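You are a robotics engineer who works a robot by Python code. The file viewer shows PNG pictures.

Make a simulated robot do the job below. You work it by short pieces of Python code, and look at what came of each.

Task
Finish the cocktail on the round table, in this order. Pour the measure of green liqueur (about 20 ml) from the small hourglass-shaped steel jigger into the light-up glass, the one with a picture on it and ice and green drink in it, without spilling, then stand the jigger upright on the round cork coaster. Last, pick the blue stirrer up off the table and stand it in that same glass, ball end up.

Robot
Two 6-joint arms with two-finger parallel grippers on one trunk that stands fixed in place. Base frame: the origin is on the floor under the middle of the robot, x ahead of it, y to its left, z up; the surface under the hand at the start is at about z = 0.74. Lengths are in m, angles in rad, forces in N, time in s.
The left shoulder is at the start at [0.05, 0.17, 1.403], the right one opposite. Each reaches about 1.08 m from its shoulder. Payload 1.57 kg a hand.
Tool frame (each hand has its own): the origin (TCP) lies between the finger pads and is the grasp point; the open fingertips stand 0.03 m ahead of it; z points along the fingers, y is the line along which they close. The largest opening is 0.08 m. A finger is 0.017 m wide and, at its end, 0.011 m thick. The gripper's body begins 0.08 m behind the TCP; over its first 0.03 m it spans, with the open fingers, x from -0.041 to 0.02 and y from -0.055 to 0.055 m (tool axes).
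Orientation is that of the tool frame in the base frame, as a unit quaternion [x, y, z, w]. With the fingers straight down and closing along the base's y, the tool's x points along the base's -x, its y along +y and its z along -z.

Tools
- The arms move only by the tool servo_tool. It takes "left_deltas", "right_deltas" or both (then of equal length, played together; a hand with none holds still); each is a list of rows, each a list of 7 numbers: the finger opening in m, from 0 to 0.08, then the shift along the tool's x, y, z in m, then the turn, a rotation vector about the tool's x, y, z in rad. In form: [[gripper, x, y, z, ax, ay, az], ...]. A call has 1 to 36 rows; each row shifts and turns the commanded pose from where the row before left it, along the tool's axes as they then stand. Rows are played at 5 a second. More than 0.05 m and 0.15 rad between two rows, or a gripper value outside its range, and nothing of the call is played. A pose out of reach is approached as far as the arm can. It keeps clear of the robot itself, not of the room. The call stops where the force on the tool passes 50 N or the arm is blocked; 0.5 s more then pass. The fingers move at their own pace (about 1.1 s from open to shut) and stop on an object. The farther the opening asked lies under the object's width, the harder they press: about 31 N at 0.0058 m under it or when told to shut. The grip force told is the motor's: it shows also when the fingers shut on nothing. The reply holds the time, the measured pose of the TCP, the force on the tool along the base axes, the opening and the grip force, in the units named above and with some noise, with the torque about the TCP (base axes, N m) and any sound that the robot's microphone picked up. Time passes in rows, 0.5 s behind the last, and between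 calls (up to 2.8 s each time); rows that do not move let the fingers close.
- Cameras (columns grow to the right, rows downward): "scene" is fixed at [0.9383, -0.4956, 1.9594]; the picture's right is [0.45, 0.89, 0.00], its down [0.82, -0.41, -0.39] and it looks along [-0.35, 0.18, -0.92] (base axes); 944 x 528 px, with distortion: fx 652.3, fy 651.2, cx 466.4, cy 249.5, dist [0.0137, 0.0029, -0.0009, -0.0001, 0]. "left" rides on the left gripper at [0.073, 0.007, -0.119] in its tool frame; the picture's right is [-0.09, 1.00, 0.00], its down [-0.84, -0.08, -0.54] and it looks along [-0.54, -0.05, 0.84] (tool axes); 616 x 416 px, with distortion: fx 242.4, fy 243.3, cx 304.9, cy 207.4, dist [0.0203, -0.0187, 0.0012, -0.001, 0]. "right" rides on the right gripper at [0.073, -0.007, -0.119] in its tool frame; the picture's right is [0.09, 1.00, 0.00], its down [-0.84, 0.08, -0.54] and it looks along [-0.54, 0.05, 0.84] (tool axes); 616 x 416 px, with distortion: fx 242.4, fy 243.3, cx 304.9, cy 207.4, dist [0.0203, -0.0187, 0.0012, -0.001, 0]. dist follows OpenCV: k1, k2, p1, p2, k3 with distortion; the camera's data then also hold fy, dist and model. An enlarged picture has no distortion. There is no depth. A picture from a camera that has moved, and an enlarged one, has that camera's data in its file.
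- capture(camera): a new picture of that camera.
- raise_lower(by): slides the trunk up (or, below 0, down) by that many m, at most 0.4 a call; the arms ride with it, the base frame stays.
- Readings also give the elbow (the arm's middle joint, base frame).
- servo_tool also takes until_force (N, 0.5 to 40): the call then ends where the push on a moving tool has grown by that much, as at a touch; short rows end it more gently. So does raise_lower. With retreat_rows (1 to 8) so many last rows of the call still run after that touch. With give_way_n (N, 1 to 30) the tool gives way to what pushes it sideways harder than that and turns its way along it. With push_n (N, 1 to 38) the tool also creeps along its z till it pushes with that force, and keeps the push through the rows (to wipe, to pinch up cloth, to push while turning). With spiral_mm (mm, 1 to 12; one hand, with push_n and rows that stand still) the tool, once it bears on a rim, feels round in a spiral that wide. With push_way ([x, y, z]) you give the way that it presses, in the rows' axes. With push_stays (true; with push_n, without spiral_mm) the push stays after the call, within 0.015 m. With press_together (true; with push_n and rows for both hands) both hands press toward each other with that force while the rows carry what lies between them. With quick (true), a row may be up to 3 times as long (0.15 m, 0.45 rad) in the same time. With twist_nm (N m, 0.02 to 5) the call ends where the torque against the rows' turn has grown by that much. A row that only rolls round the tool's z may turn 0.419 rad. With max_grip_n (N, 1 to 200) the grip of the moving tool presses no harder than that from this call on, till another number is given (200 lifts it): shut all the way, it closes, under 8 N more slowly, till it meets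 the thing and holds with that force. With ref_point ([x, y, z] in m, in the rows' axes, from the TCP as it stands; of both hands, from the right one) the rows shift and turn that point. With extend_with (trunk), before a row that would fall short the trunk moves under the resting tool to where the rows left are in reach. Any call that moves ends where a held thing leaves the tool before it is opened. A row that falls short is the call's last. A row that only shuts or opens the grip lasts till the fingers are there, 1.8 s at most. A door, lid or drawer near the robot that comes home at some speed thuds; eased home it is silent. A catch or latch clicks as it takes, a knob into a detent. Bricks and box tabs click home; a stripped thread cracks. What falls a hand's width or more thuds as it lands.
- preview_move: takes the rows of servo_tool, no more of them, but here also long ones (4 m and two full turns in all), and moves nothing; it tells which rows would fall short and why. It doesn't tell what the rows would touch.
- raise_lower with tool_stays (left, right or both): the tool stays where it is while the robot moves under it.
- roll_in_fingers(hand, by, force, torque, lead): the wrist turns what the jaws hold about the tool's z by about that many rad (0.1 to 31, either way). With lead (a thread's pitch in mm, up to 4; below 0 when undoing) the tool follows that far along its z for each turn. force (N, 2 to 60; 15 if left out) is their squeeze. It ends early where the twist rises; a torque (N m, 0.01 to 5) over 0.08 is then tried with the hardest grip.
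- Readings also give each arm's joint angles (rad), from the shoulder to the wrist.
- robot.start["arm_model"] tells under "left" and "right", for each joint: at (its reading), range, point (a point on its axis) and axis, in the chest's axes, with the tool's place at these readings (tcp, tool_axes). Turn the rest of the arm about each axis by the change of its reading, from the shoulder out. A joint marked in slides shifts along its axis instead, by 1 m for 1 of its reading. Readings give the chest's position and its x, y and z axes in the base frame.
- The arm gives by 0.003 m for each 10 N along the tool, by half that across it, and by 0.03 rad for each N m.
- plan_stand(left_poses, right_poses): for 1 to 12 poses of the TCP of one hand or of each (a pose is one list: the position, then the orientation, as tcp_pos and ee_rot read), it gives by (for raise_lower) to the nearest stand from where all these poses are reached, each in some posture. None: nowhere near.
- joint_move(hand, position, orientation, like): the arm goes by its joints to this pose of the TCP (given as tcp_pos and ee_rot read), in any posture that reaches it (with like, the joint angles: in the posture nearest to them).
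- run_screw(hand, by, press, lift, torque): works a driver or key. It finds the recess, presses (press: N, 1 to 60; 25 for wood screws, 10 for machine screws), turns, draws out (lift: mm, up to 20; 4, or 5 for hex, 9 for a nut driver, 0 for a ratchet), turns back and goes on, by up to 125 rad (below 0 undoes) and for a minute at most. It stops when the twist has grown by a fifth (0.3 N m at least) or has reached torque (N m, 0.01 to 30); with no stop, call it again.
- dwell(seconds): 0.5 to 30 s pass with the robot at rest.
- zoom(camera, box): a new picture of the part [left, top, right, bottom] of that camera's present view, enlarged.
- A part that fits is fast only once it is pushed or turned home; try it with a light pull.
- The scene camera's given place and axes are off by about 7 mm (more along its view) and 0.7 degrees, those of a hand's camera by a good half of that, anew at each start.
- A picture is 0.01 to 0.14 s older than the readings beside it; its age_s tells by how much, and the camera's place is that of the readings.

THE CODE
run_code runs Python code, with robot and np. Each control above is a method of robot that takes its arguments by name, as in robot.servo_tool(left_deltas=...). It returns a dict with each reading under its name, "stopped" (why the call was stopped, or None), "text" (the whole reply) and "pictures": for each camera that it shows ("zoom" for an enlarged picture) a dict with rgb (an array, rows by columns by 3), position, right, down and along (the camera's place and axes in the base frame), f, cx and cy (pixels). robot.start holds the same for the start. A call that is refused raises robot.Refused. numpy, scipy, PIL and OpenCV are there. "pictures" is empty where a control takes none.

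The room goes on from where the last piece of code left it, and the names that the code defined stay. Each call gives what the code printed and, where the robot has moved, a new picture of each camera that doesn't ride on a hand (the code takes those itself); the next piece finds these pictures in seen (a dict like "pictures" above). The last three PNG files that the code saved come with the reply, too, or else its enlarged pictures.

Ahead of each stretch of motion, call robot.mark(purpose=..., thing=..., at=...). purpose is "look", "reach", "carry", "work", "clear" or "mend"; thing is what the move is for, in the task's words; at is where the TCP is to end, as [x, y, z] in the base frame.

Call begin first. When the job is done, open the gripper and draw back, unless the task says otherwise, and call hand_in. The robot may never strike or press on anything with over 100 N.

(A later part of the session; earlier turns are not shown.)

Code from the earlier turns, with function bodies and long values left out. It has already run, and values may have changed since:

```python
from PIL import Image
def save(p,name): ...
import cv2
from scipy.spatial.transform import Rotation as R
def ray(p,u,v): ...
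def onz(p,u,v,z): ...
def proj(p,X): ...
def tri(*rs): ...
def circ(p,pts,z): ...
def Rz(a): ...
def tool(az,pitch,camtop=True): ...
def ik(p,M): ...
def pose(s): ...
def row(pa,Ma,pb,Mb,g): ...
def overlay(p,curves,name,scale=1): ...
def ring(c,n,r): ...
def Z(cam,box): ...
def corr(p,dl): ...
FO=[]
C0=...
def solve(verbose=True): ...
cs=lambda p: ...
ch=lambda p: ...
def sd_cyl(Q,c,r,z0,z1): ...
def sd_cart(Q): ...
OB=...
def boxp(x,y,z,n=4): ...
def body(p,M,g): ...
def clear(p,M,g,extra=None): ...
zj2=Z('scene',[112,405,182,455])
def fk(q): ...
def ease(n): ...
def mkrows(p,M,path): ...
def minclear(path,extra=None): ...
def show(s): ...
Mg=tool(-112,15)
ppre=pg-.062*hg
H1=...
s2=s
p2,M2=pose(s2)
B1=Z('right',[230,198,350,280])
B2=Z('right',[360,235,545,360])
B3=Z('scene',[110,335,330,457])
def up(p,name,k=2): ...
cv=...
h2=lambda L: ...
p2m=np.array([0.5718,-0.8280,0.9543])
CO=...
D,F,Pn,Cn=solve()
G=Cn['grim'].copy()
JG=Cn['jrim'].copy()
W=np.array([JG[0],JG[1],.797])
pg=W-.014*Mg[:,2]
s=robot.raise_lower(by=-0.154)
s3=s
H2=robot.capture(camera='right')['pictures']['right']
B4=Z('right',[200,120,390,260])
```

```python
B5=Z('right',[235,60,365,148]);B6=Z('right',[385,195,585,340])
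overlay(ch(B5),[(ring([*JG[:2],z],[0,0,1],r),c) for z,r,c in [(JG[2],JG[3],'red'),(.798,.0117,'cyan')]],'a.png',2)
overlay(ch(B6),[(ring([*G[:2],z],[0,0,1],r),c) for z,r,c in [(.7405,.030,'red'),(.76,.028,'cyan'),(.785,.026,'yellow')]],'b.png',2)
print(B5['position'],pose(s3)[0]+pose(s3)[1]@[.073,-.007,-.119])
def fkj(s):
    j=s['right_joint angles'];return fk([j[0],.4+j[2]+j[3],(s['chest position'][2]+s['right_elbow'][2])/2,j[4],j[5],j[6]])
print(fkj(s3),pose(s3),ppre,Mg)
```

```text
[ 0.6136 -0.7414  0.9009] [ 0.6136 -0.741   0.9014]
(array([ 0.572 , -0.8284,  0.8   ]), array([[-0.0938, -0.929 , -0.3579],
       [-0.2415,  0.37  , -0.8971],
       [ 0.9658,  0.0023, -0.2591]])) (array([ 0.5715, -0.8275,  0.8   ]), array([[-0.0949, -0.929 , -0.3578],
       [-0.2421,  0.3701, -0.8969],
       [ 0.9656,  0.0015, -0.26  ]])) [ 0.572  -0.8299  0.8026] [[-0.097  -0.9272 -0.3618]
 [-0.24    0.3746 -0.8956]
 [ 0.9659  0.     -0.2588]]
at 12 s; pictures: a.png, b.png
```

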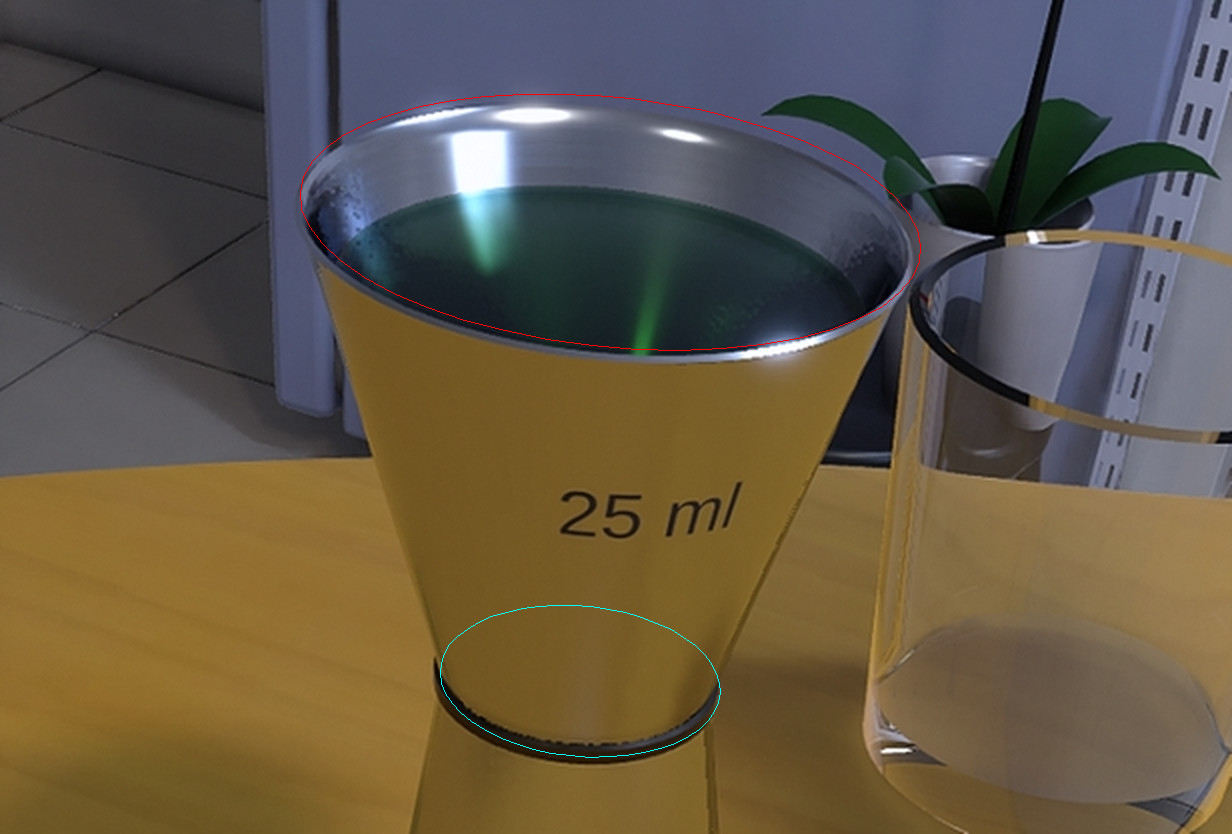

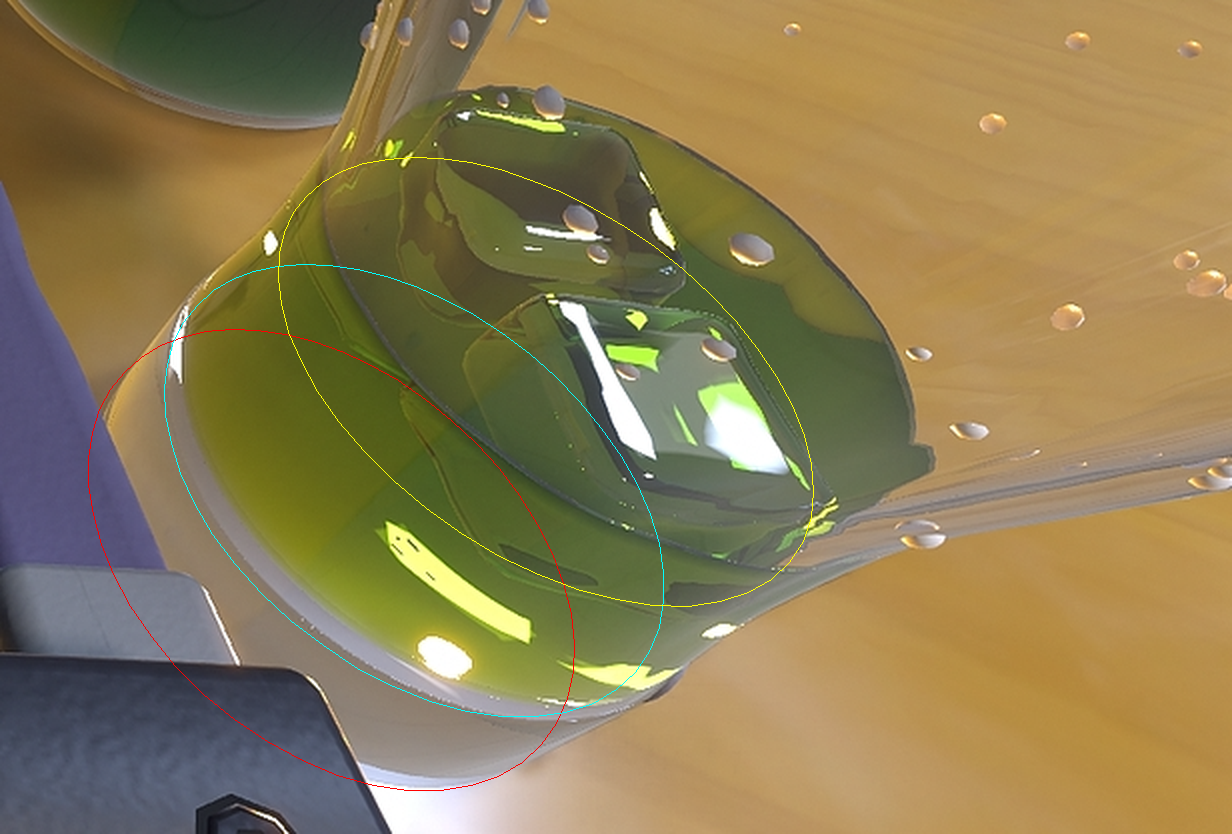

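```python
def tcp_from_pic(pic,M):return np.array(pic['position'])-M@[.073,-.007,-.119]
def est(s,pic=None):
    pa,Ma=pose(s);pb,Mb=fkj(s);M=R.from_matrix([Ma,Mb]).mean().as_matrix()
    L=[pa,pb]+([tcp_from_pic(pic,M)] if pic is not None else [])
    return np.mean(L,0),M
p3,M3=est(s3,B5)
pc=tcp_from_pic(B5,M3);Jrel=np.array([JG[0]+.0003,JG[1],.7966])-pc;print(M3.T@Jrel)
mv=Jrel-.014*M3[:,2];mv[2]=0;print(mv)
path=[(p3+mv*e,M3,.054-.012*e) for e in ease(8)]
rows=mkrows(p3,M3,path);print(minclear(path));pv=robot.preview_move(right_deltas=rows)['text'];print(pv)
assert 'every row' in pv
robot.mark(purpose='reach',thing='jigger',at=list(map(float,path[-1][0])))
s=robot.servo_tool(right_deltas=rows);show(s);s4=s
B7=Z('right',[190,85,410,235]);p4,M4=est(s4,B7);print(p4,path[-1][0])
overlay(ch(B7),[(ring([*JG[:2],z],[0,0,1],r),c) for z,r,c in [(.8343,JG[3],'red'),(.798,.0117,'cyan')]]+[(ring(tcp_from_pic(B7,M4)+.014*M4[:,2]+[0,0,.0014],[0,0,1],.0117),'lime')],'a.png',2)
```

```text
[ 0.017  -0.0011  0.0746]
[-0.0223 -0.0589  0.    ]
{'glass': (0.025, 'fing', 0), 'bottle': (0.045, 'fing', 6), 'shot': (0.047, 'fing', 7), 'rum': (0.065, 'body', 6), 'carton': (0.034, 'body', 0), 'table': (0.032, 'body', 0)}
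every row is in reach
{'stopped': None, 'time': 15.1, 'right_tcp_pos': [0.549, -0.8875, 0.8005], 'right_ee_rot': [-0.446, 0.656, -0.339, -0.505], 'right_force': [0.9, -0.8, 0.0], 'right_wrist_torque': [0.01, 0.05, 0.01], 'right_finger_gap': 0.0409, 'right_finger_force': 0.1, 'right_joint angles': [0.731, 0.0, 0.197, 0.18, -1.295, -1.234, -1.67], 'right_elbow': [0.555, -0.6219, 0.8583], "right joints allow a turn about the tool's z of": [4.538, -1.222], 'chest position': [0.0, -0.0003, 0.8578]}
[ 0.5492 -0.8866  0.8009] [ 0.5493 -0.8868  0.7998]
at 15 s; pictures: scene, a.png
```

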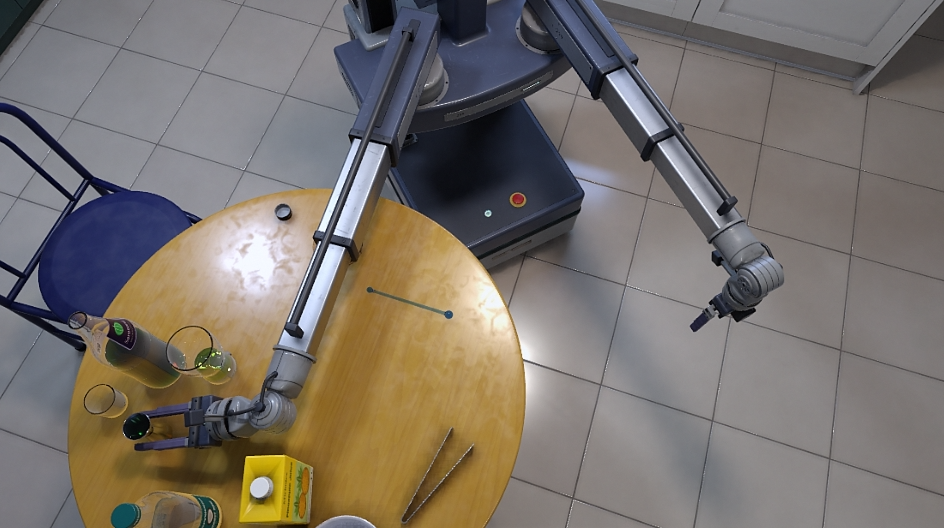

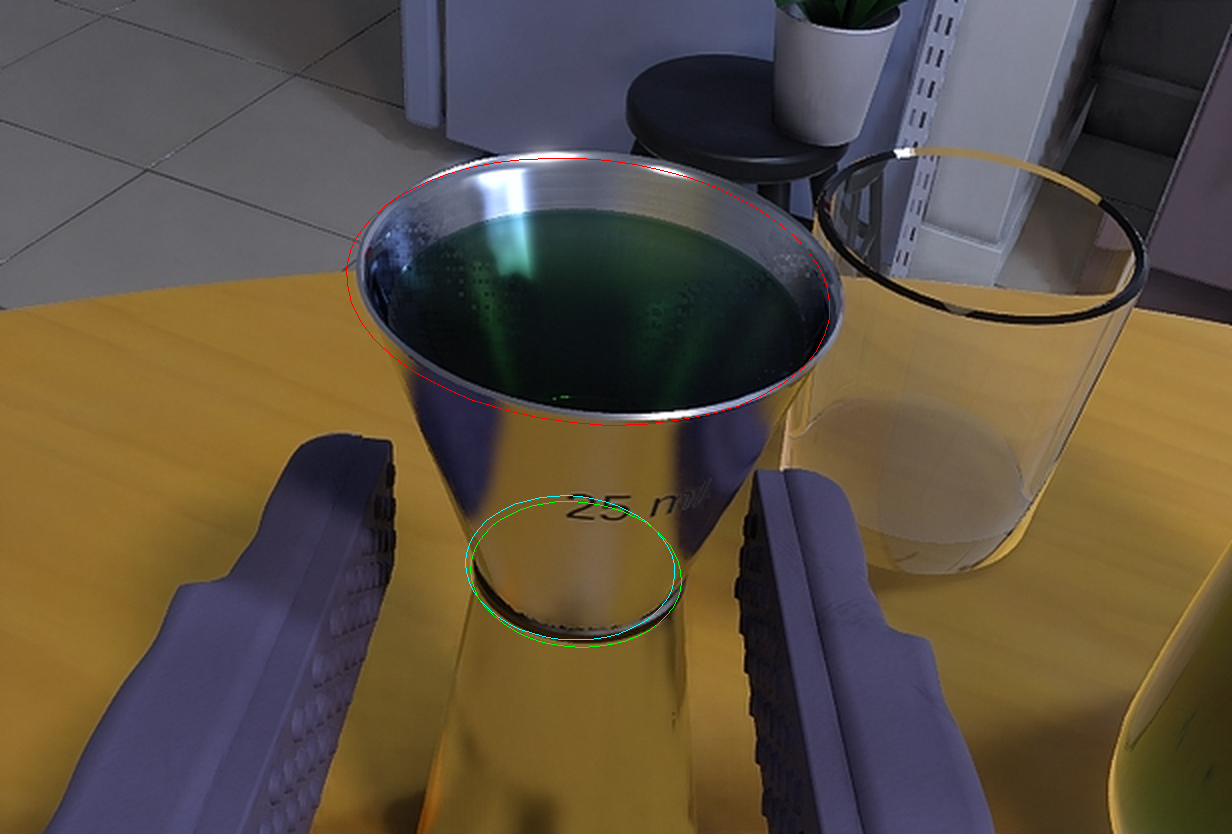

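```python
robot.mark(purpose='reach',thing='jigger',at=list(map(float,p4)))
s=robot.servo_tool(right_deltas=[[0,0,0,0,0,0,0]],max_grip_n=7);show(s)
s=robot.servo_tool(right_deltas=[[0,0,0,0,0,0,0]],max_grip_n=16);show(s);s5=s
B8=Z('right',[190,85,410,235]);p5,M5=est(s5,B8);print(p5)
c=tcp_from_pic(B8,M5)+.014*M5[:,2]
overlay(ch(B8),[(ring(c+[0,0,.0014],[0,0,1],.0117),'lime'),(ring(c+[0,0,.0377],[0,0,1],.0222),'red')],'a.png',2)
```

```text
{'stopped': None, 'time': 16.9, 'left_mean force': [-0.14, -0.22, 0.07], 'right_tcp_pos': [0.549, -0.8877, 0.8009], 'right_ee_rot': [-0.445, 0.656, -0.34, -0.506], 'right_force': [-0.3, 0.2, 0.0], 'right_mean force': [-0.2, 0.1, 0.2], 'right_wrist_torque': [0.03, 0.02, 0.0], 'right_finger_gap': 0.0273, 'right_finger_force': 8.7, 'right_joint angles': [0.731, 0.0, 0.195, 0.18, -1.297, -1.234, -1.667], 'right_elbow': [0.555, -0.6219, 0.8583], "right joints allow a turn about the tool's z of": [4.538, -1.222], 'chest position': [0.0, -0.0003, 0.8577]}
{'stopped': None, 'time': 17.6, 'left_mean force': [0.08, -0.2, 0.17], 'right_tcp_pos': [0.55, -0.8878, 0.8003], 'right_ee_rot': [-0.445, 0.656, -0.34, -0.506], 'right_force': [1.1, 0.1, 0.2], 'right_mean force': [-0.26, -0.2, 0.39], 'right_wrist_torque': [-0.01, -0.03, -0.02], 'right_finger_gap': 0.0269, 'right_finger_force': 14.6, 'right_joint angles': [0.731, 0.0, 0.197, 0.182, -1.297, -1.234, -1.667], 'right_elbow': [0.5544, -0.622, 0.8613], "right joints allow a turn about the tool's z of": [4.538, -1.222], 'chest position': [0.0, -0.0003, 0.8578]}
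[ 0.5504 -0.8877  0.8015]
at 18 s; pictures: scene, a.png
```

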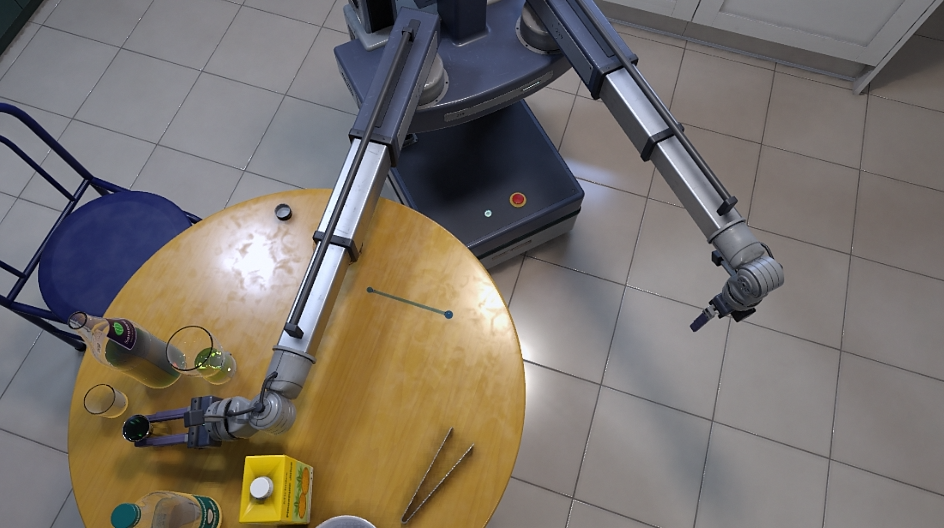

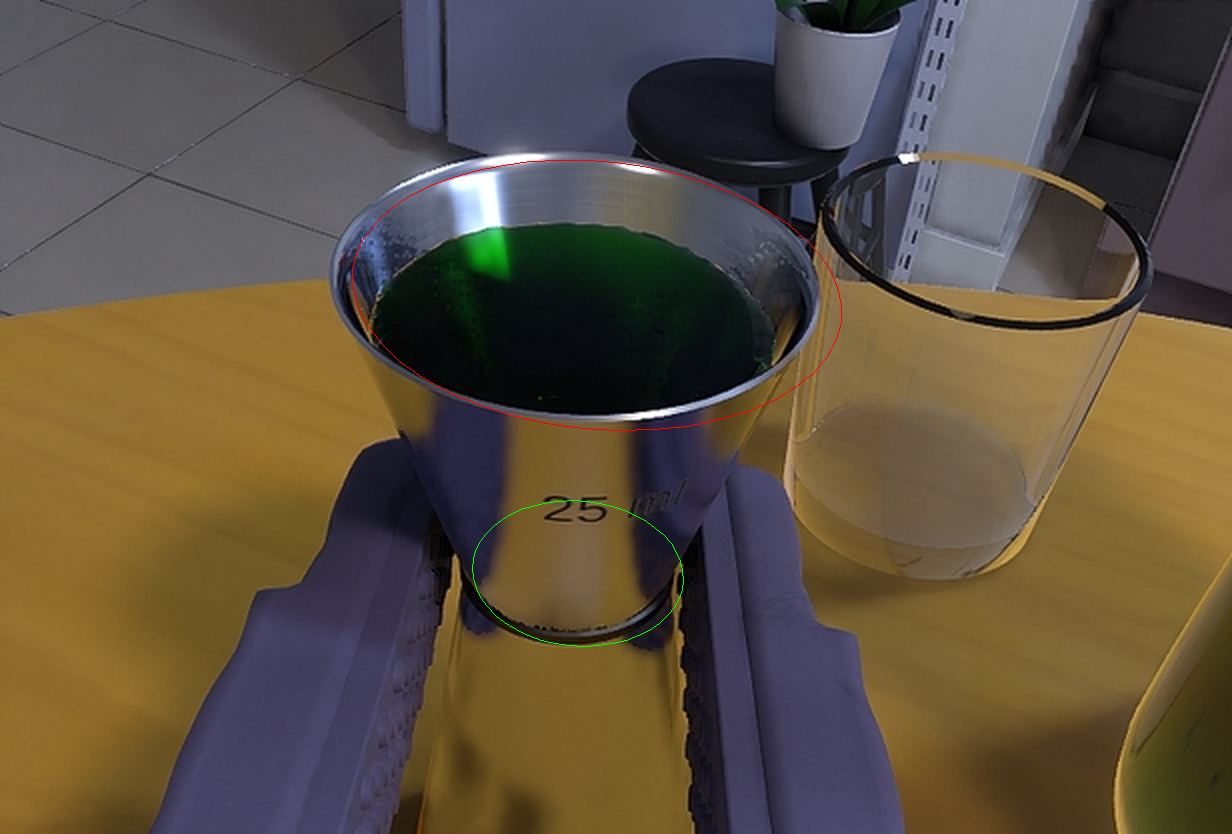

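```python
robot.mark(purpose='carry',thing='jigger',at=[0.545,-0.781,0.944])
s=robot.raise_lower(by=0.143);show(s);s6=s
B9=Z('right',[190,85,410,290]);p6,M6=est(s6,B9);print(p6)
c=tcp_from_pic(B9,M6)+.014*M6[:,2]
overlay(ch(B9),[(ring(c+[0,0,.0014],[0,0,1],.0117),'lime'),(ring(c+[0,0,.0377],[0,0,1],.0222),'red'),(ring(c+[0,0,-.0562],[0,0,1],.02),'red')],'a.png',2)
```

```text
{'stopped': None, 'time': 20.0, 'right_tcp_pos': [0.5499, -0.8872, 0.9433], 'right_ee_rot': [-0.445, 0.657, -0.339, -0.505], 'right_force': [0.3, 0.3, -0.3], 'right_wrist_torque': [0.03, 0.01, -0.02], 'right_finger_gap': 0.0268, 'right_finger_force': 14.8, 'right_joint angles': [0.731, 0.0, 0.195, 0.18, -1.295, -1.234, -1.669], 'right_elbow': [0.5581, -0.62, 1.0016], 'chest position': [0.0002, -0.0003, 1.001]}
[ 0.5494 -0.886   0.9438]
at 20 s; pictures: scene, a.png
```

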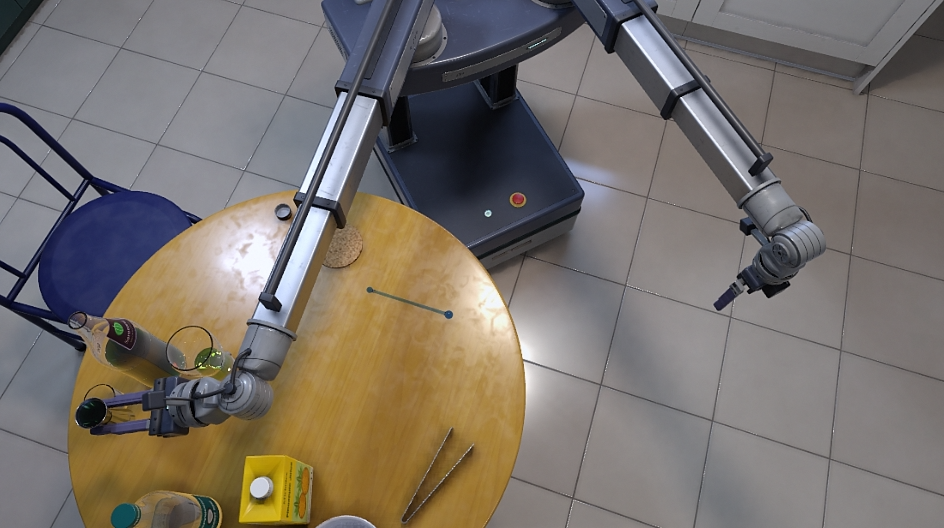

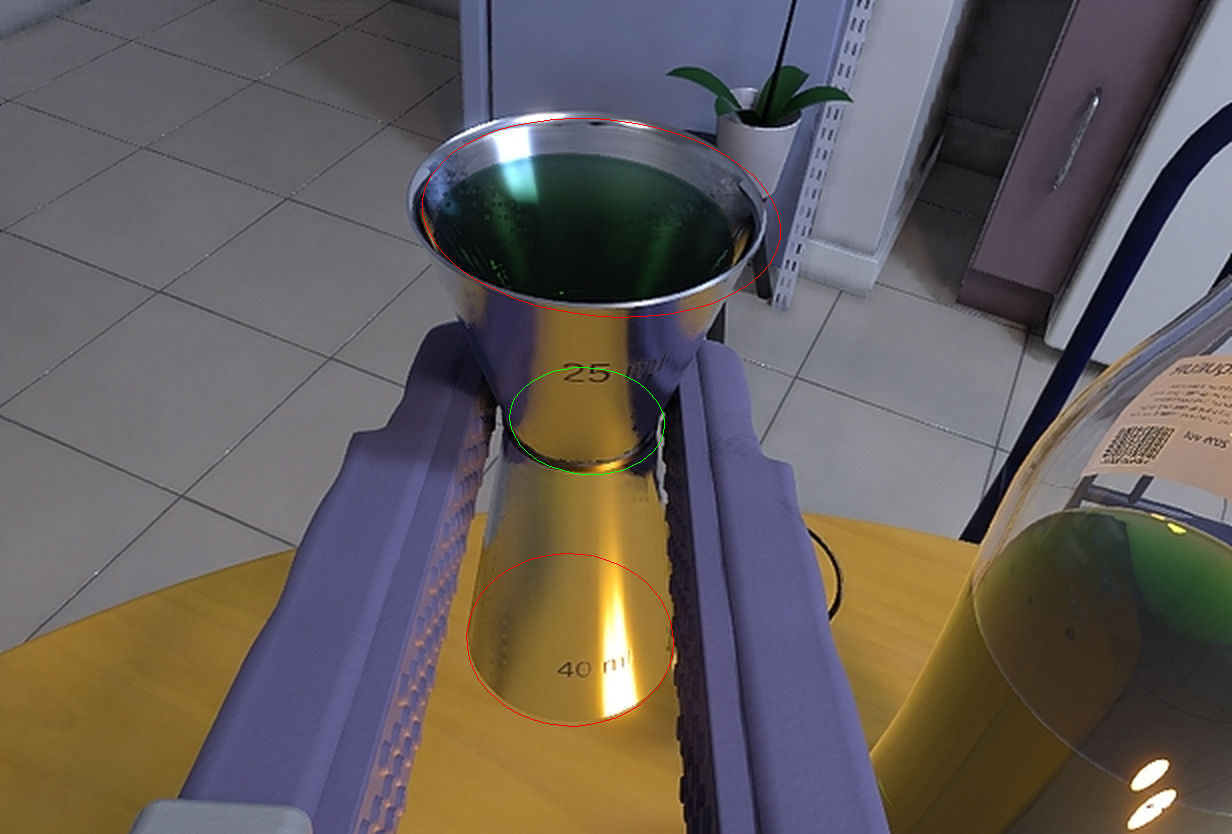

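```python
Hp=ik(p6,M6)[2];print(Hp)
ax=M6.T@[0,0,1.]+[0,-.02,0];ax/=np.linalg.norm(ax)
wc=np.array([0,-.001,.0148])+.0016*ax
jpts=np.vstack([ring(wc+h*ax,ax,np.interp(h,[-.0578,0,.0365],[.0202,.0117,.0223])) for h in np.linspace(-.0578,.0365,25)])
def sd_glass(Q):return np.minimum(sd_cyl(Q,G,.0385,.7,G[2]+.0005),sd_cyl(Q,G,.041,.7,G[2]-.012))
OB['glass']=sd_glass
def lip(M):
    a=M@ax;d=np.array([0,0,-1.])+a*a[2]
    u=np.r_[a[:2],0]
    if a[2]>np.cos(np.radians(6)):
        d=M[:,1]-a*(a@M[:,1]);u=np.r_[M[:2,1],0]
    d/=np.linalg.norm(d);u/=np.linalg.norm(u)
    return M@(wc+.0365*ax)+.022*d,u,np.degrees(np.arccos(a[2]))
from scipy.interpolate import PchipInterpolator as PI
fd=PI([0,8,16,26,40,110],[.046,.033,.0205,.013,.011,.009])
fp=PI([0,16,30,50,75,106],[15,15,16.5,19,19,16.8])
AZ=-114
def pourpose(al):
    M=tool(AZ,float(fp(al)))@Rz(np.radians(al));L,u,t=lip(M)
    p=np.r_[G[:2]-u[:2]*float(fd(al))-L[:2],Hp+.22*M[2,2]];return p,M
for al in (0,4,8,12,16,20,26,32,40,50,60,75,90,106):
    p,M=pourpose(al);L,u,t=lip(M);c=clear(p,M,.027,jpts)
    print(al,round(t),p,'lip',p+L-G[:3],c['glass'],c['bottle'],c['carton'],ik(p,M)[3:])
```

```text
1.000691165506129
0 1 [ 0.5449 -0.7825  0.9438] lip [ 0.042  -0.0187  0.0873] (0.007, 'held') (0.061, 'fing') (0.072, 'body') [-1.3037 -1.3737 -1.6243]
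4 3 [ 0.5408 -0.7818  0.9438] lip [ 0.0357 -0.0167  0.0858] (0.006, 'held') (0.058, 'fing') (0.074, 'body') [-1.3036 -1.3711 -1.5552]
8 7 [ 0.5373 -0.7799  0.9438] lip [ 0.03   -0.0138  0.0842] (0.006, 'held') (0.057, 'fing') (0.077, 'body') [-1.3035 -1.3705 -1.4856]
12 11 [ 0.533  -0.7785  0.9438] lip [ 0.0237 -0.0112  0.0824] (0.005, 'held') (0.055, 'fing') (0.081, 'body') [-1.3034 -1.3686 -1.4163]
16 15 [ 0.5297 -0.7774  0.9438] lip [ 0.0184 -0.0089  0.0804] (0.005, 'held') (0.053, 'held') (0.083, 'body') [-1.3033 -1.367  -1.3469]
20 18 [ 0.528  -0.7766  0.943 ] lip [ 0.015  -0.0072  0.0776] (0.007, 'held') (0.051, 'held') (0.085, 'body') [-1.2997 -1.3666 -1.278 ]
26 24 [ 0.5276 -0.7757  0.9402] lip [ 0.0118 -0.0055  0.0712] (0.01, 'held') (0.05, 'held') (0.086, 'body') [-1.286  -1.3669 -1.1762]
32 30 [ 0.5287 -0.7762  0.9373] lip [ 0.0107 -0.005   0.0645] (0.014, 'held') (0.05, 'held') (0.085, 'body') [-1.272  -1.3669 -1.0746]
40 38 [ 0.5303 -0.7772  0.9326] lip [ 0.0099 -0.0047  0.0543] (0.01, 'fing') (0.049, 'held') (0.083, 'body') [-1.2491 -1.3666 -0.9402]
50 47 [ 0.5312 -0.7795  0.9291] lip [ 0.0093 -0.0048  0.0438] (0.007, 'fing') (0.047, 'held') (0.077, 'body') [-1.2317 -1.3645 -0.7703]
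60 56 [ 0.5307 -0.782   0.9291] lip [ 0.0087 -0.005   0.0367] (0.008, 'fing') (0.045, 'held') (0.075, 'body') [-1.2315 -1.3613 -0.5969]
75 70 [ 0.528  -0.7846  0.9291] lip [ 0.0079 -0.0053  0.0261] (0.007, 'fing') (0.043, 'held') (0.077, 'body') [-1.2311 -1.3564 -0.3368]
90 84 [ 0.5231 -0.7857  0.9314] lip [ 0.0072 -0.0056  0.0183] (0.007, 'fing') (0.042, 'held') (0.083, 'body') [-1.2421 -1.3515 -0.0741]
106 100 [ 0.516  -0.7847  0.9371] lip [ 0.0066 -0.0061  0.0146] (0.012, 'fing') (0.038, 'fing') (0.087, 'body') [-1.2699 -1.3471  0.2105]
at 20 s; pictures: none, as the robot has not moved
```

```python
def mj(n):
    t=np.arange(1,n+1)/n;return t**3*(10-15*t+6*t*t)
def cosr(n):
    t=np.arange(1,n+1)/n;return (1-np.cos(np.pi*t))/2
def play(p,M,path,**kw):
    rows=mkrows(p,M,path);pv=robot.preview_move(right_deltas=rows)['text']
    assert 'every row' in pv,pv
    s=robot.servo_tool(right_deltas=rows,**kw);show(s);return s
pa,Ma=pourpose(0)
qa=ik(p6,M6);qb=ik(pa,Ma)
path=[(*fk(qa+(qb-qa)*e),0) for e in mj(16)]
print(minclear([(p,M,.027) for p,M,g in path],jpts))
robot.mark(purpose='carry',thing='jigger',at=list(map(float,pa)))
s7=play(p6,M6,path)
H3=robot.capture(camera='right')['pictures']['right'];p7,M7=est(s7,H3);print(p7-pa,R.from_matrix(Ma.T@M7).as_rotvec())
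pc=tcp_from_pic(H3,M7)
cv=lambda p,M:[(ring(G[:3],[0,0,1],G[3]),'red'),(ring(p+M@(wc+.0365*ax),M@ax,.0222),'lime'),(ring(p+M@(wc-.0578*ax),M@ax,.02),'lime')]
overlay(ch(H3),cv(pc,M7),'a.png',2)
B10=Z('scene',[100,315,260,405]);overlay(cs(B10),cv(p7,M7),'b.png',1)
```

```text
{'glass': (0.007, 'held', 14), 'bottle': (0.045, 'fing', 6), 'shot': (0.102, 'held', 0), 'rum': (0.065, 'body', 0), 'carton': (0.044, 'wrist', 0), 'table': (0.143, 'held', 0)}
{'stopped': None, 'time': 23.6, 'right_tcp_pos': [0.5455, -0.7836, 0.9438], 'right_ee_rot': [-0.433, 0.665, -0.333, -0.51], 'right_force': [0.7, 0.6, -0.8], 'right_wrist_torque': [0.03, -0.04, 0.0], 'right_finger_gap': 0.0268, 'right_finger_force': 15.2, 'right_joint angles': [0.625, 0.0, 0.166, 0.15, -1.304, -1.368, -1.623], 'right_elbow': [0.5482, -0.5292, 1.0033], "right joints allow a turn about the tool's z of": [4.538, -1.396], 'chest position': [0.0001, -0.0001, 1.001]}
[ 0.0006 -0.0012  0.0004] [0.0037 0.0004 0.001 ]
at 24 s; pictures: scene, a.png, b.png
```

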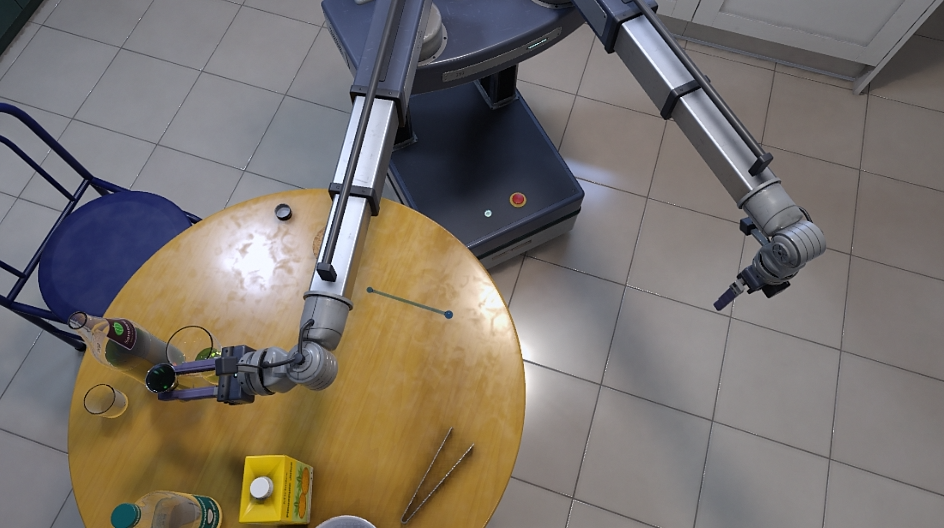

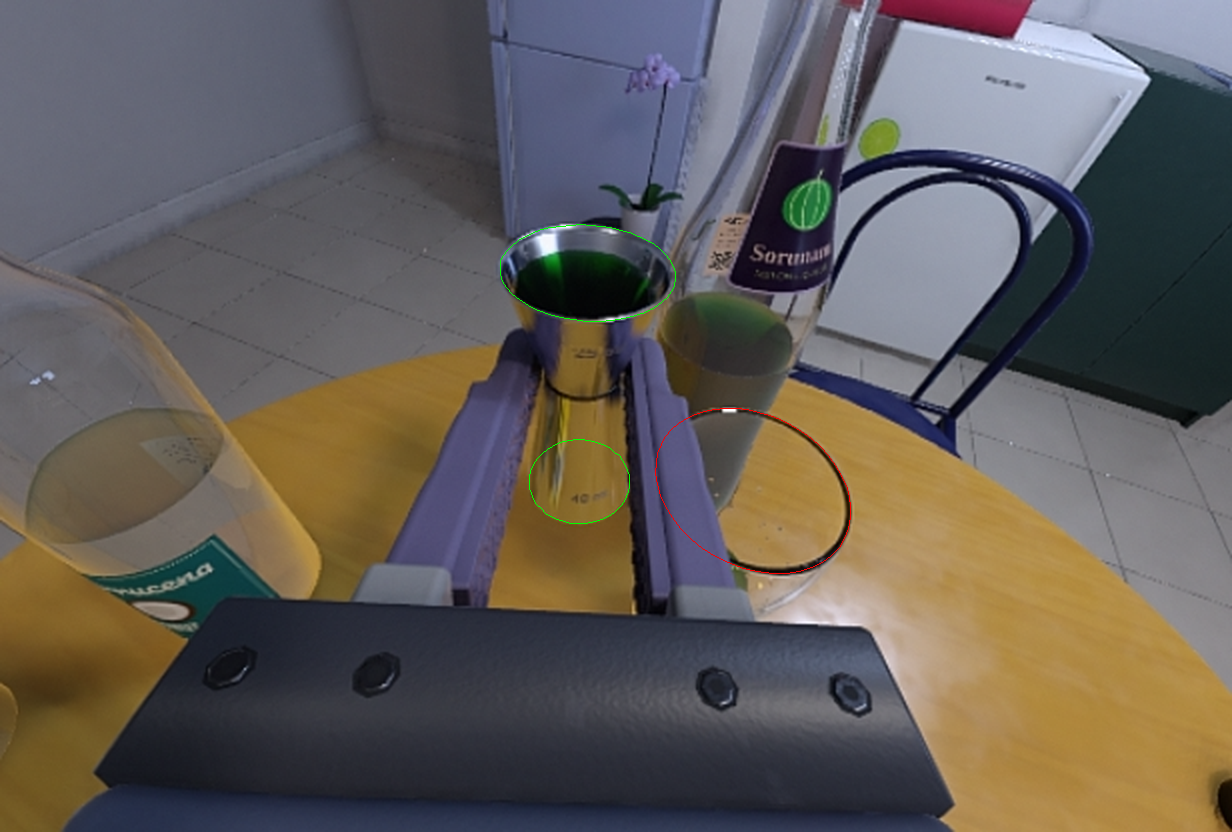

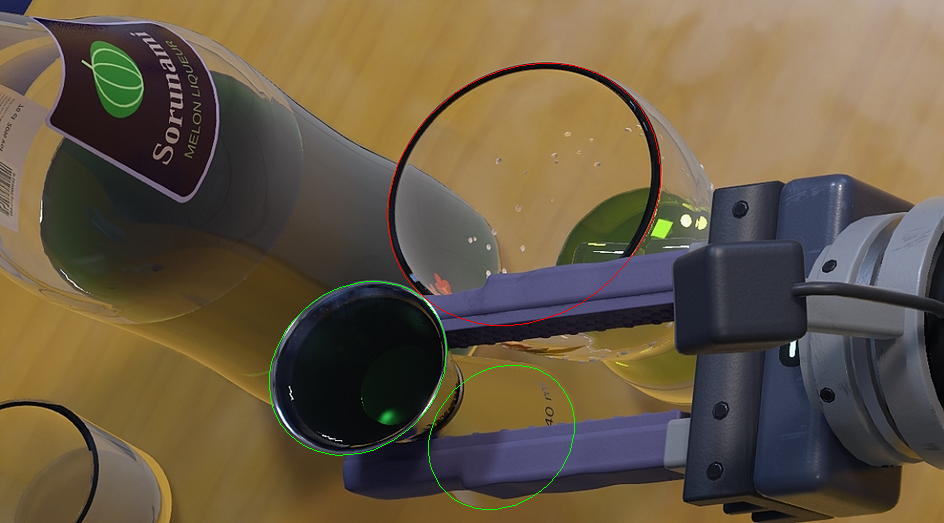

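```python
als=np.cumsum([1,2]+[2.6]*22+[3,3.5,4,4.5,5,5,5,5,4.5,3.3,2,1])
path=[(*pourpose(a),0) for a in als]
robot.mark(purpose='work',thing='pour green liqueur from the jigger into the light-up glass',at=list(map(float,path[-1][0])))
s8=play(pa,Ma,path)
pb,Mb=path[-1][:2]
H4=robot.capture(camera='right')['pictures']['right'];save(H4,'c.png')
s8=robot.dwell(seconds=1.5);show(s8)
H5=robot.capture(camera='right')['pictures']['right'];p8,M8=est(s8,H5);print(p8-pb,R.from_matrix(Mb.T@M8).as_rotvec())
B11=Z('right',[200,60,480,250]);up(B11,'a.png')
B12=Z('scene',[120,305,280,395]);save(B12,'b.png')
```

```text
{'stopped': None, 'time': 31.5, 'right_tcp_pos': [0.516, -0.7862, 0.9365], 'right_ee_rot': [0.275, 0.755, -0.594, -0.042], 'right_force': [-1.0, -0.1, -0.7], 'right_wrist_torque': [-0.03, 0.03, -0.01], 'right_finger_gap': 0.0266, 'right_finger_force': 13.5, 'right_joint angles': [0.654, 0.0, 0.154, 0.14, -1.269, -1.346, 0.211], 'right_elbow': [0.5227, -0.5323, 1.002], "right joints allow a turn about the tool's z of": [2.793, -3.142], 'chest position': [0.0, -0.0001, 1.001]}
{'stopped': None, 'time': 33.4, 'left_mean force': [-0.26, 0.02, -0.17], 'right_tcp_pos': [0.5163, -0.786, 0.9366], 'right_ee_rot': [0.275, 0.755, -0.594, -0.043], 'right_force': [-0.1, -1.1, -1.0], 'right_mean force': [0.1, 0.04, -0.57], 'right_wrist_torque': [0.0, -0.02, 0.03], 'right_finger_gap': 0.0266, 'right_finger_force': 13.7, 'right_joint angles': [0.654, 0.0, 0.155, 0.14, -1.271, -1.347, 0.211], 'right_elbow': [0.5227, -0.5323, 1.002], 'chest position': [0.0001, -0.0001, 1.001]}
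[ 0.0001 -0.001   0.0003] [ 0.0001  0.0019 -0.0004]
at 33 s; pictures: scene, c.png, a.png, b.png
```

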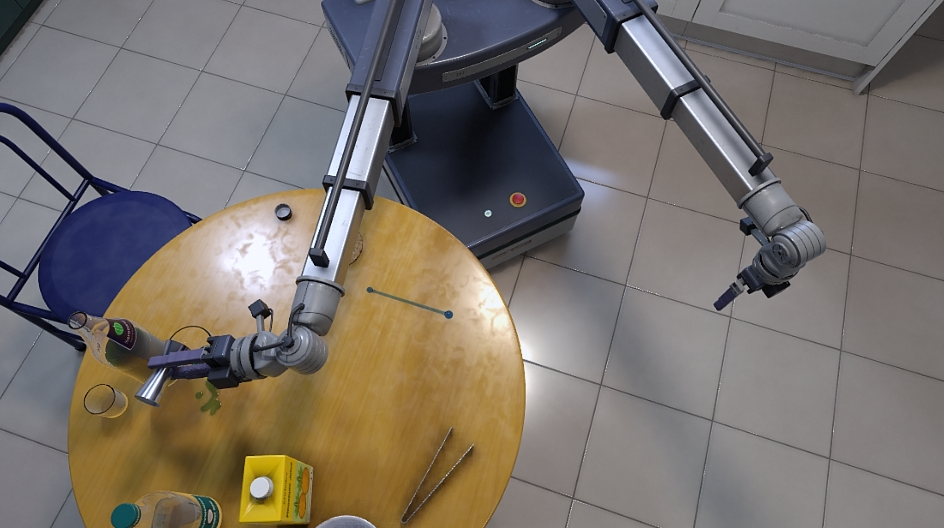

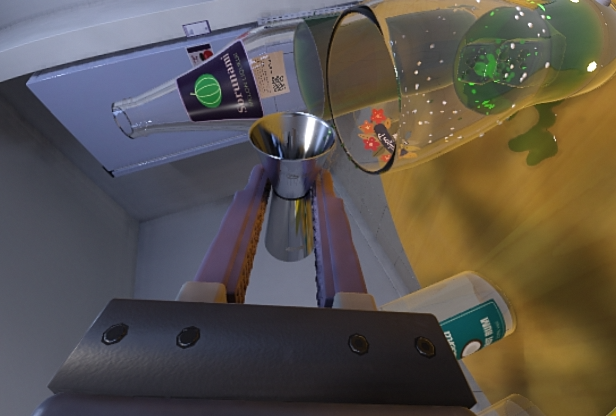

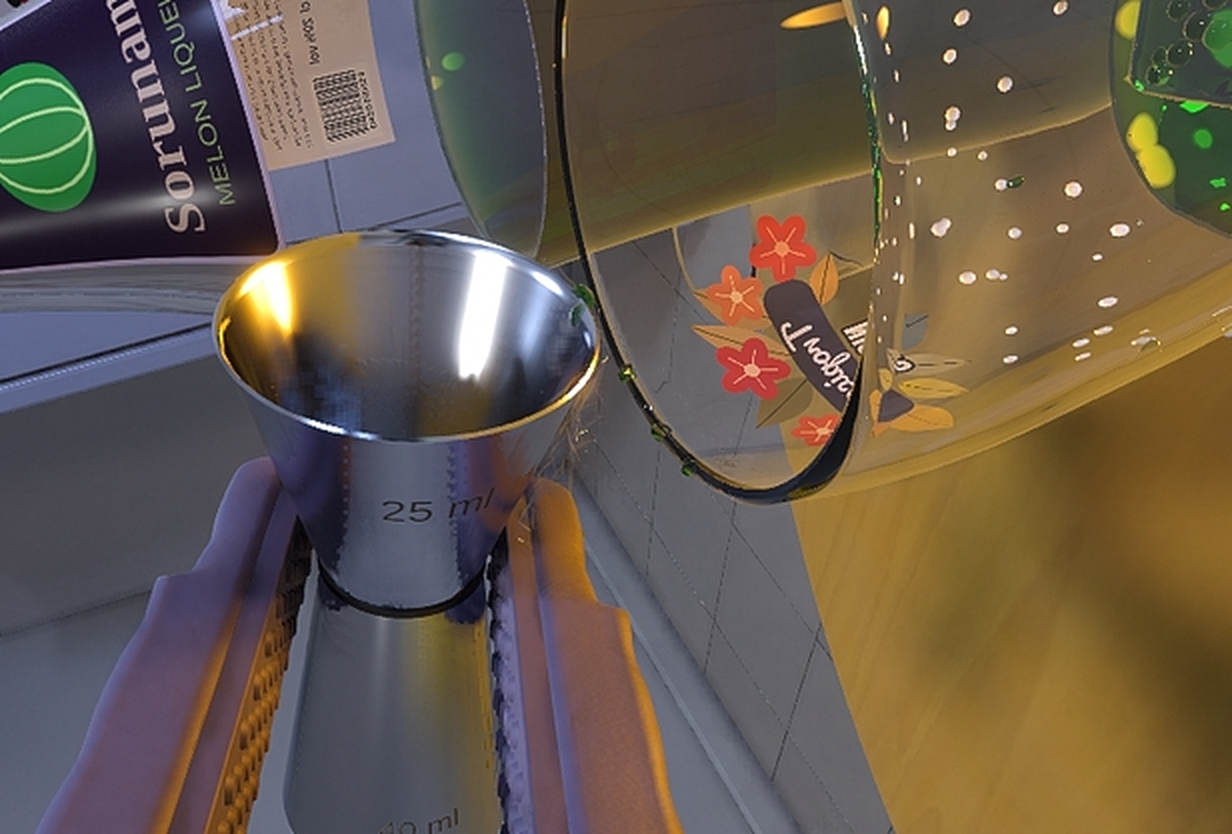

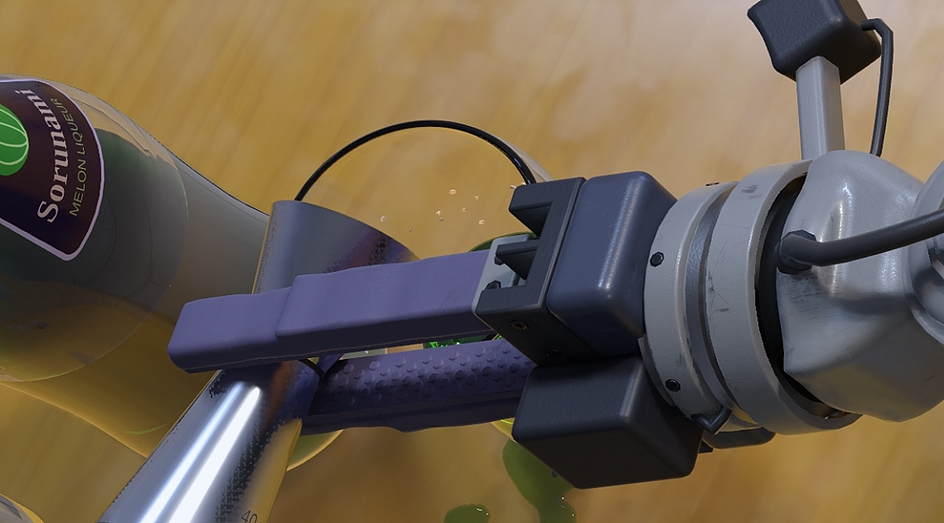

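```python
B13=Z('scene',[160,360,270,425]);save(B13,'a.png')
B14=Z('right',[400,0,616,180])
overlay(ch(B14),[(ring([*G[:2],z],[0,0,1],r),c) for z,r,c in [(.7405,.030,'red'),(.795,.026,'cyan'),(.803,.027,'yellow')]],'b.png',2)
overlay(ch(B6),[(ring([*G[:2],z],[0,0,1],r),c) for z,r,c in [(.7405,.030,'red'),(.795,.026,'cyan'),(.803,.027,'yellow')]],'c.png',2)
im=B13['rgb'].astype(float);m=(im[...,1]>im[...,0]*0.93)&(im[...,2]<im[...,1]*.55)
n,lab,stt,cen=cv2.connectedComponentsWithStats(m.astype(np.uint8))
q=cs(B13)
for i in range(1,n):
    if stt[i,4]>300:
        u,v=cen[i];a=onz(q,u,v,.74);A=np.linalg.norm(np.cross(onz(q,u+1,v,.74)-a,onz(q,u,v+1,.74)-a));print(stt[i],a,stt[i,4]*A*1e4,'cm2')
```

```text
[105 160  40  32 499] [ 0.4597 -0.8568  0.74  ] 0.2634246160668505 cm2
[  358   167   159   277 18405] [ 0.526  -0.8012  0.74  ] 9.400977458787839 cm2
[ 315  257   62   55 2477] [ 0.5068 -0.8186  0.74  ] 1.2765915542144666 cm2
at 33 s; pictures: a.png, b.png, c.png
```

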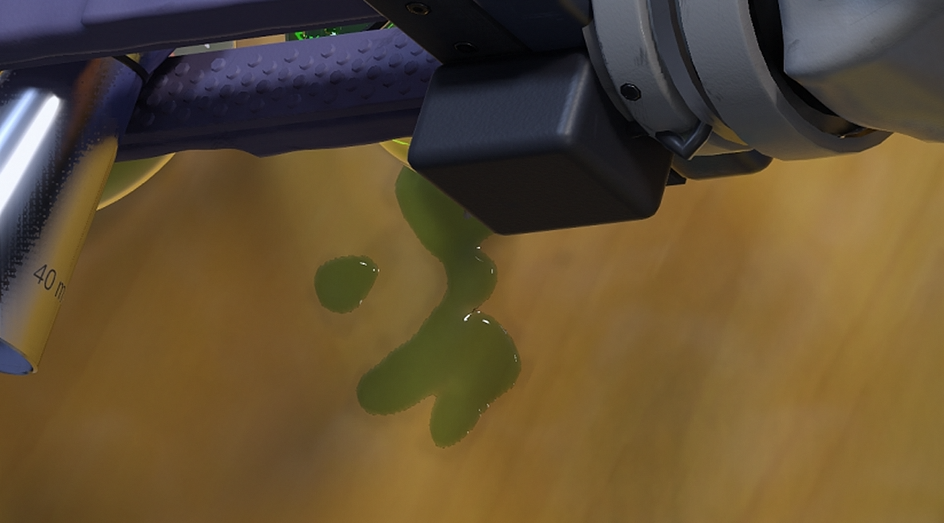

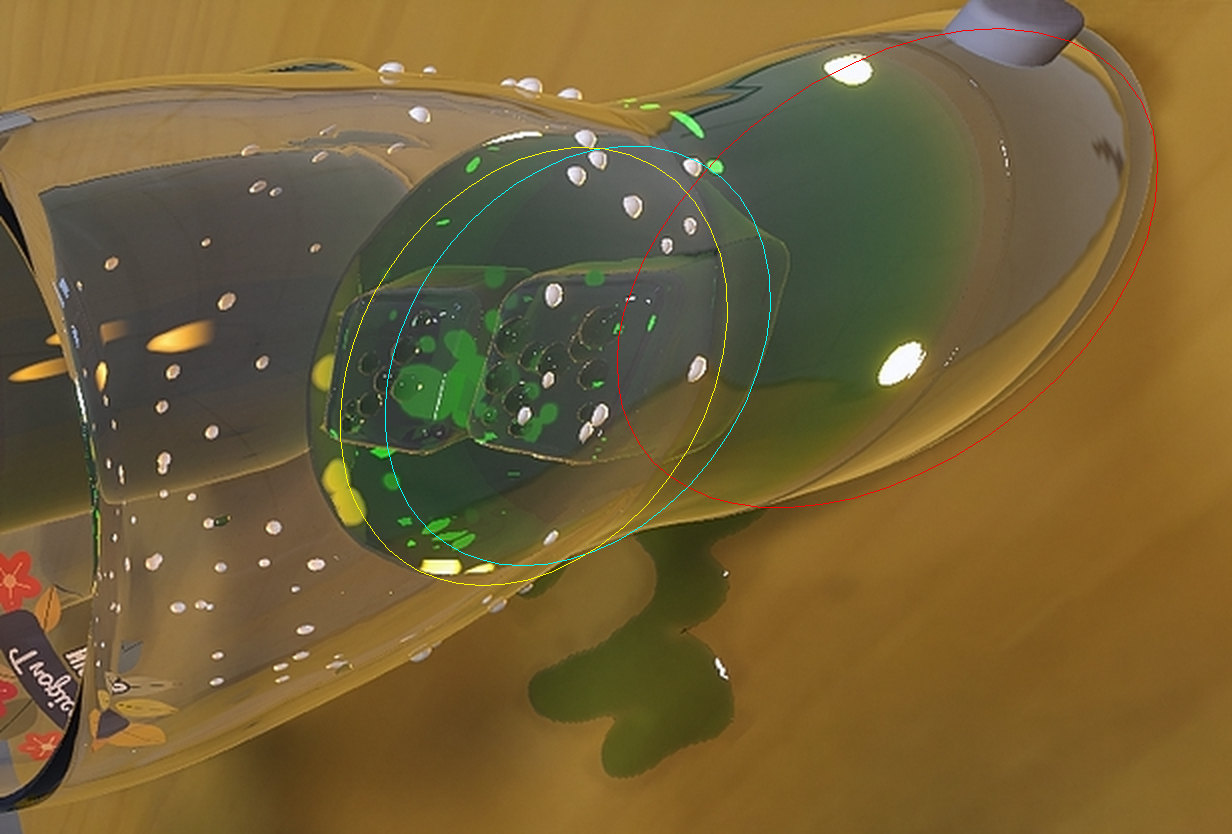

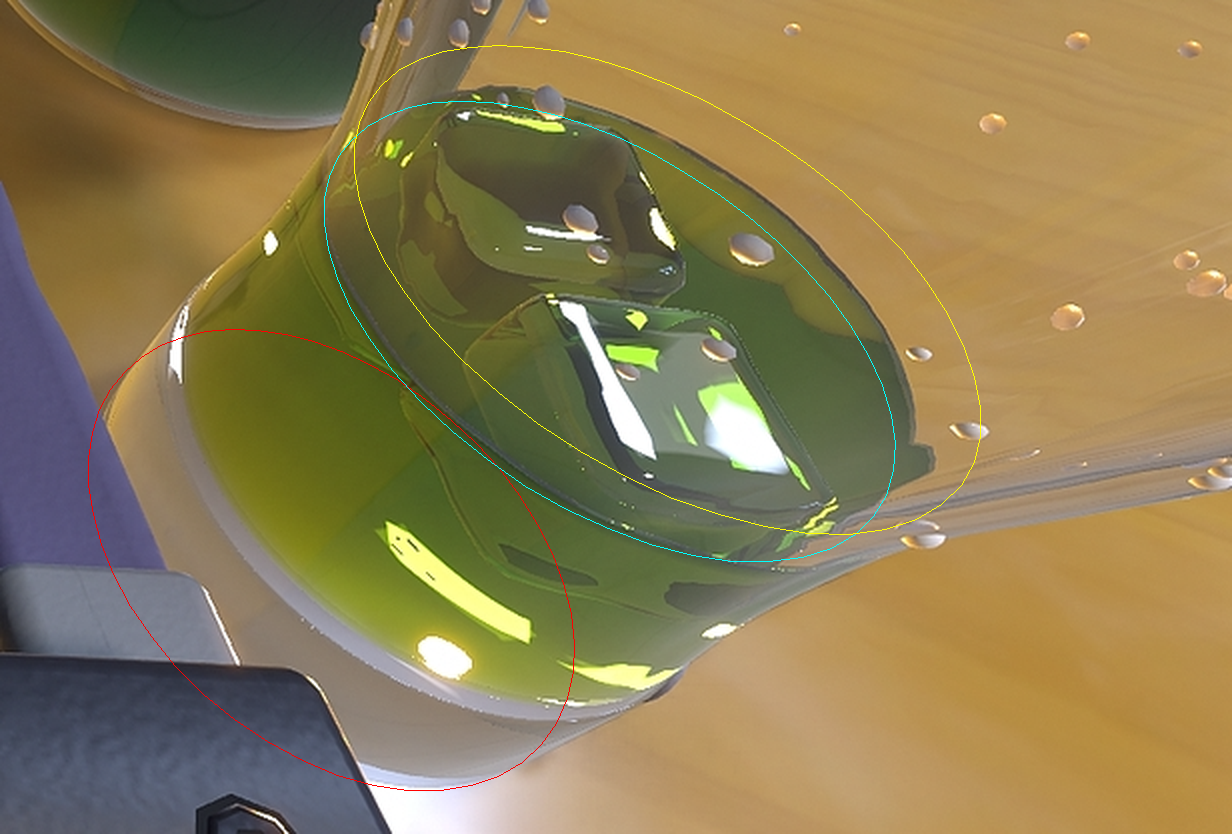

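```python
CC=Cn['coast'].copy()
def upright(M):
    a=M@ax;v=np.cross(a,[0,0,1.]);return R.from_rotvec(v).as_matrix()@M
for az in (-118,-122,-126):
    M=upright(tool(az,15));p=np.r_[CC[:2]-(M@wc)[:2],Hp+.22*M[2,2]];print(az,ik(p,M))
Mc=upright(tool(-124,15));pcst=np.r_[CC[:2]-(Mc@wc)[:2],Hp+.22*Mc[2,2]]
sm=lambda t:(lambda u:u*u*(3-2*u))(np.clip(t,0,1))
path=[];N=27
dR=R.from_matrix(tool(-124,15).T@Mc).as_rotvec()
for t in np.arange(1,N+1)/N:
    al=106*(1-sm(t/.78));e=sm((t-.17)/.83)
    pit=16.8-1.8*sm(t/.25)
    M=tool(AZ+(-124-AZ)*e,pit)@Rz(np.radians(al))@R.from_rotvec(dR*e).as_matrix()
    xy=(1-e)**2*pb[:2]+2*e*(1-e)*np.array([.52,-.62])+e*e*pcst[:2]
    path.append((np.r_[xy,Hp+.22*M[2,2]],M,0))
mc=minclear([(p,M,.027) for p,M,g in path],jpts);print(mc)
rows=np.array(mkrows(pb,Mb,path));print(np.linalg.norm(rows[:,1:4],axis=1).max(),np.linalg.norm(rows[:,4:],axis=1).max())
assert min(v[0] for v in mc.values())>.008
robot.mark(purpose='carry',thing='jigger onto the cork coaster',at=[float(pcst[0]),float(pcst[1]),0.806])
s9=play(pb,Mb,path)
H6=robot.capture(camera='right')['pictures']['right'];p9,M9=est(s9,H6);print(p9-pcst,R.from_matrix(Mc.T@M9).as_rotvec())
B15=Z('right',[170,85,420,330]);pc=tcp_from_pic(B15,M9)
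overlay(ch(B15),cv(pc,M9)[1:]+[(ring(CC[:3],[0,0,1],.05),'red')],'a.png',2)
B16=Z('scene',[130,310,300,425]);save(B16,'b.png')
```

```text
-118 [ 0.2619  0.41    1.0007 -1.3031 -1.7858 -1.4962]
-122 [ 0.2712  0.4253  1.0007 -1.2991 -1.8441 -1.4796]
-126 [ 0.2823  0.4404  1.0007 -1.2942 -1.9006 -1.463 ]
{'glass': (0.006, 'held', 10), 'bottle': (0.038, 'fing', 0), 'shot': (0.169, 'held', 4), 'rum': (0.117, 'held', 1), 'carton': (0.087, 'body', 0), 'table': (0.141, 'held', 13)}
0.024681376655516604 0.12883077099508017
Traceback (most recent call last):
  File "code25", line 19, in <module>
    assert min(v[0] for v in mc.values())>.008
           ^^^^^^^^^^^^^^^^^^^^^^^^^^^^^^^^^^^
AssertionError
at 33 s; pictures: none, as the robot has not moved
```

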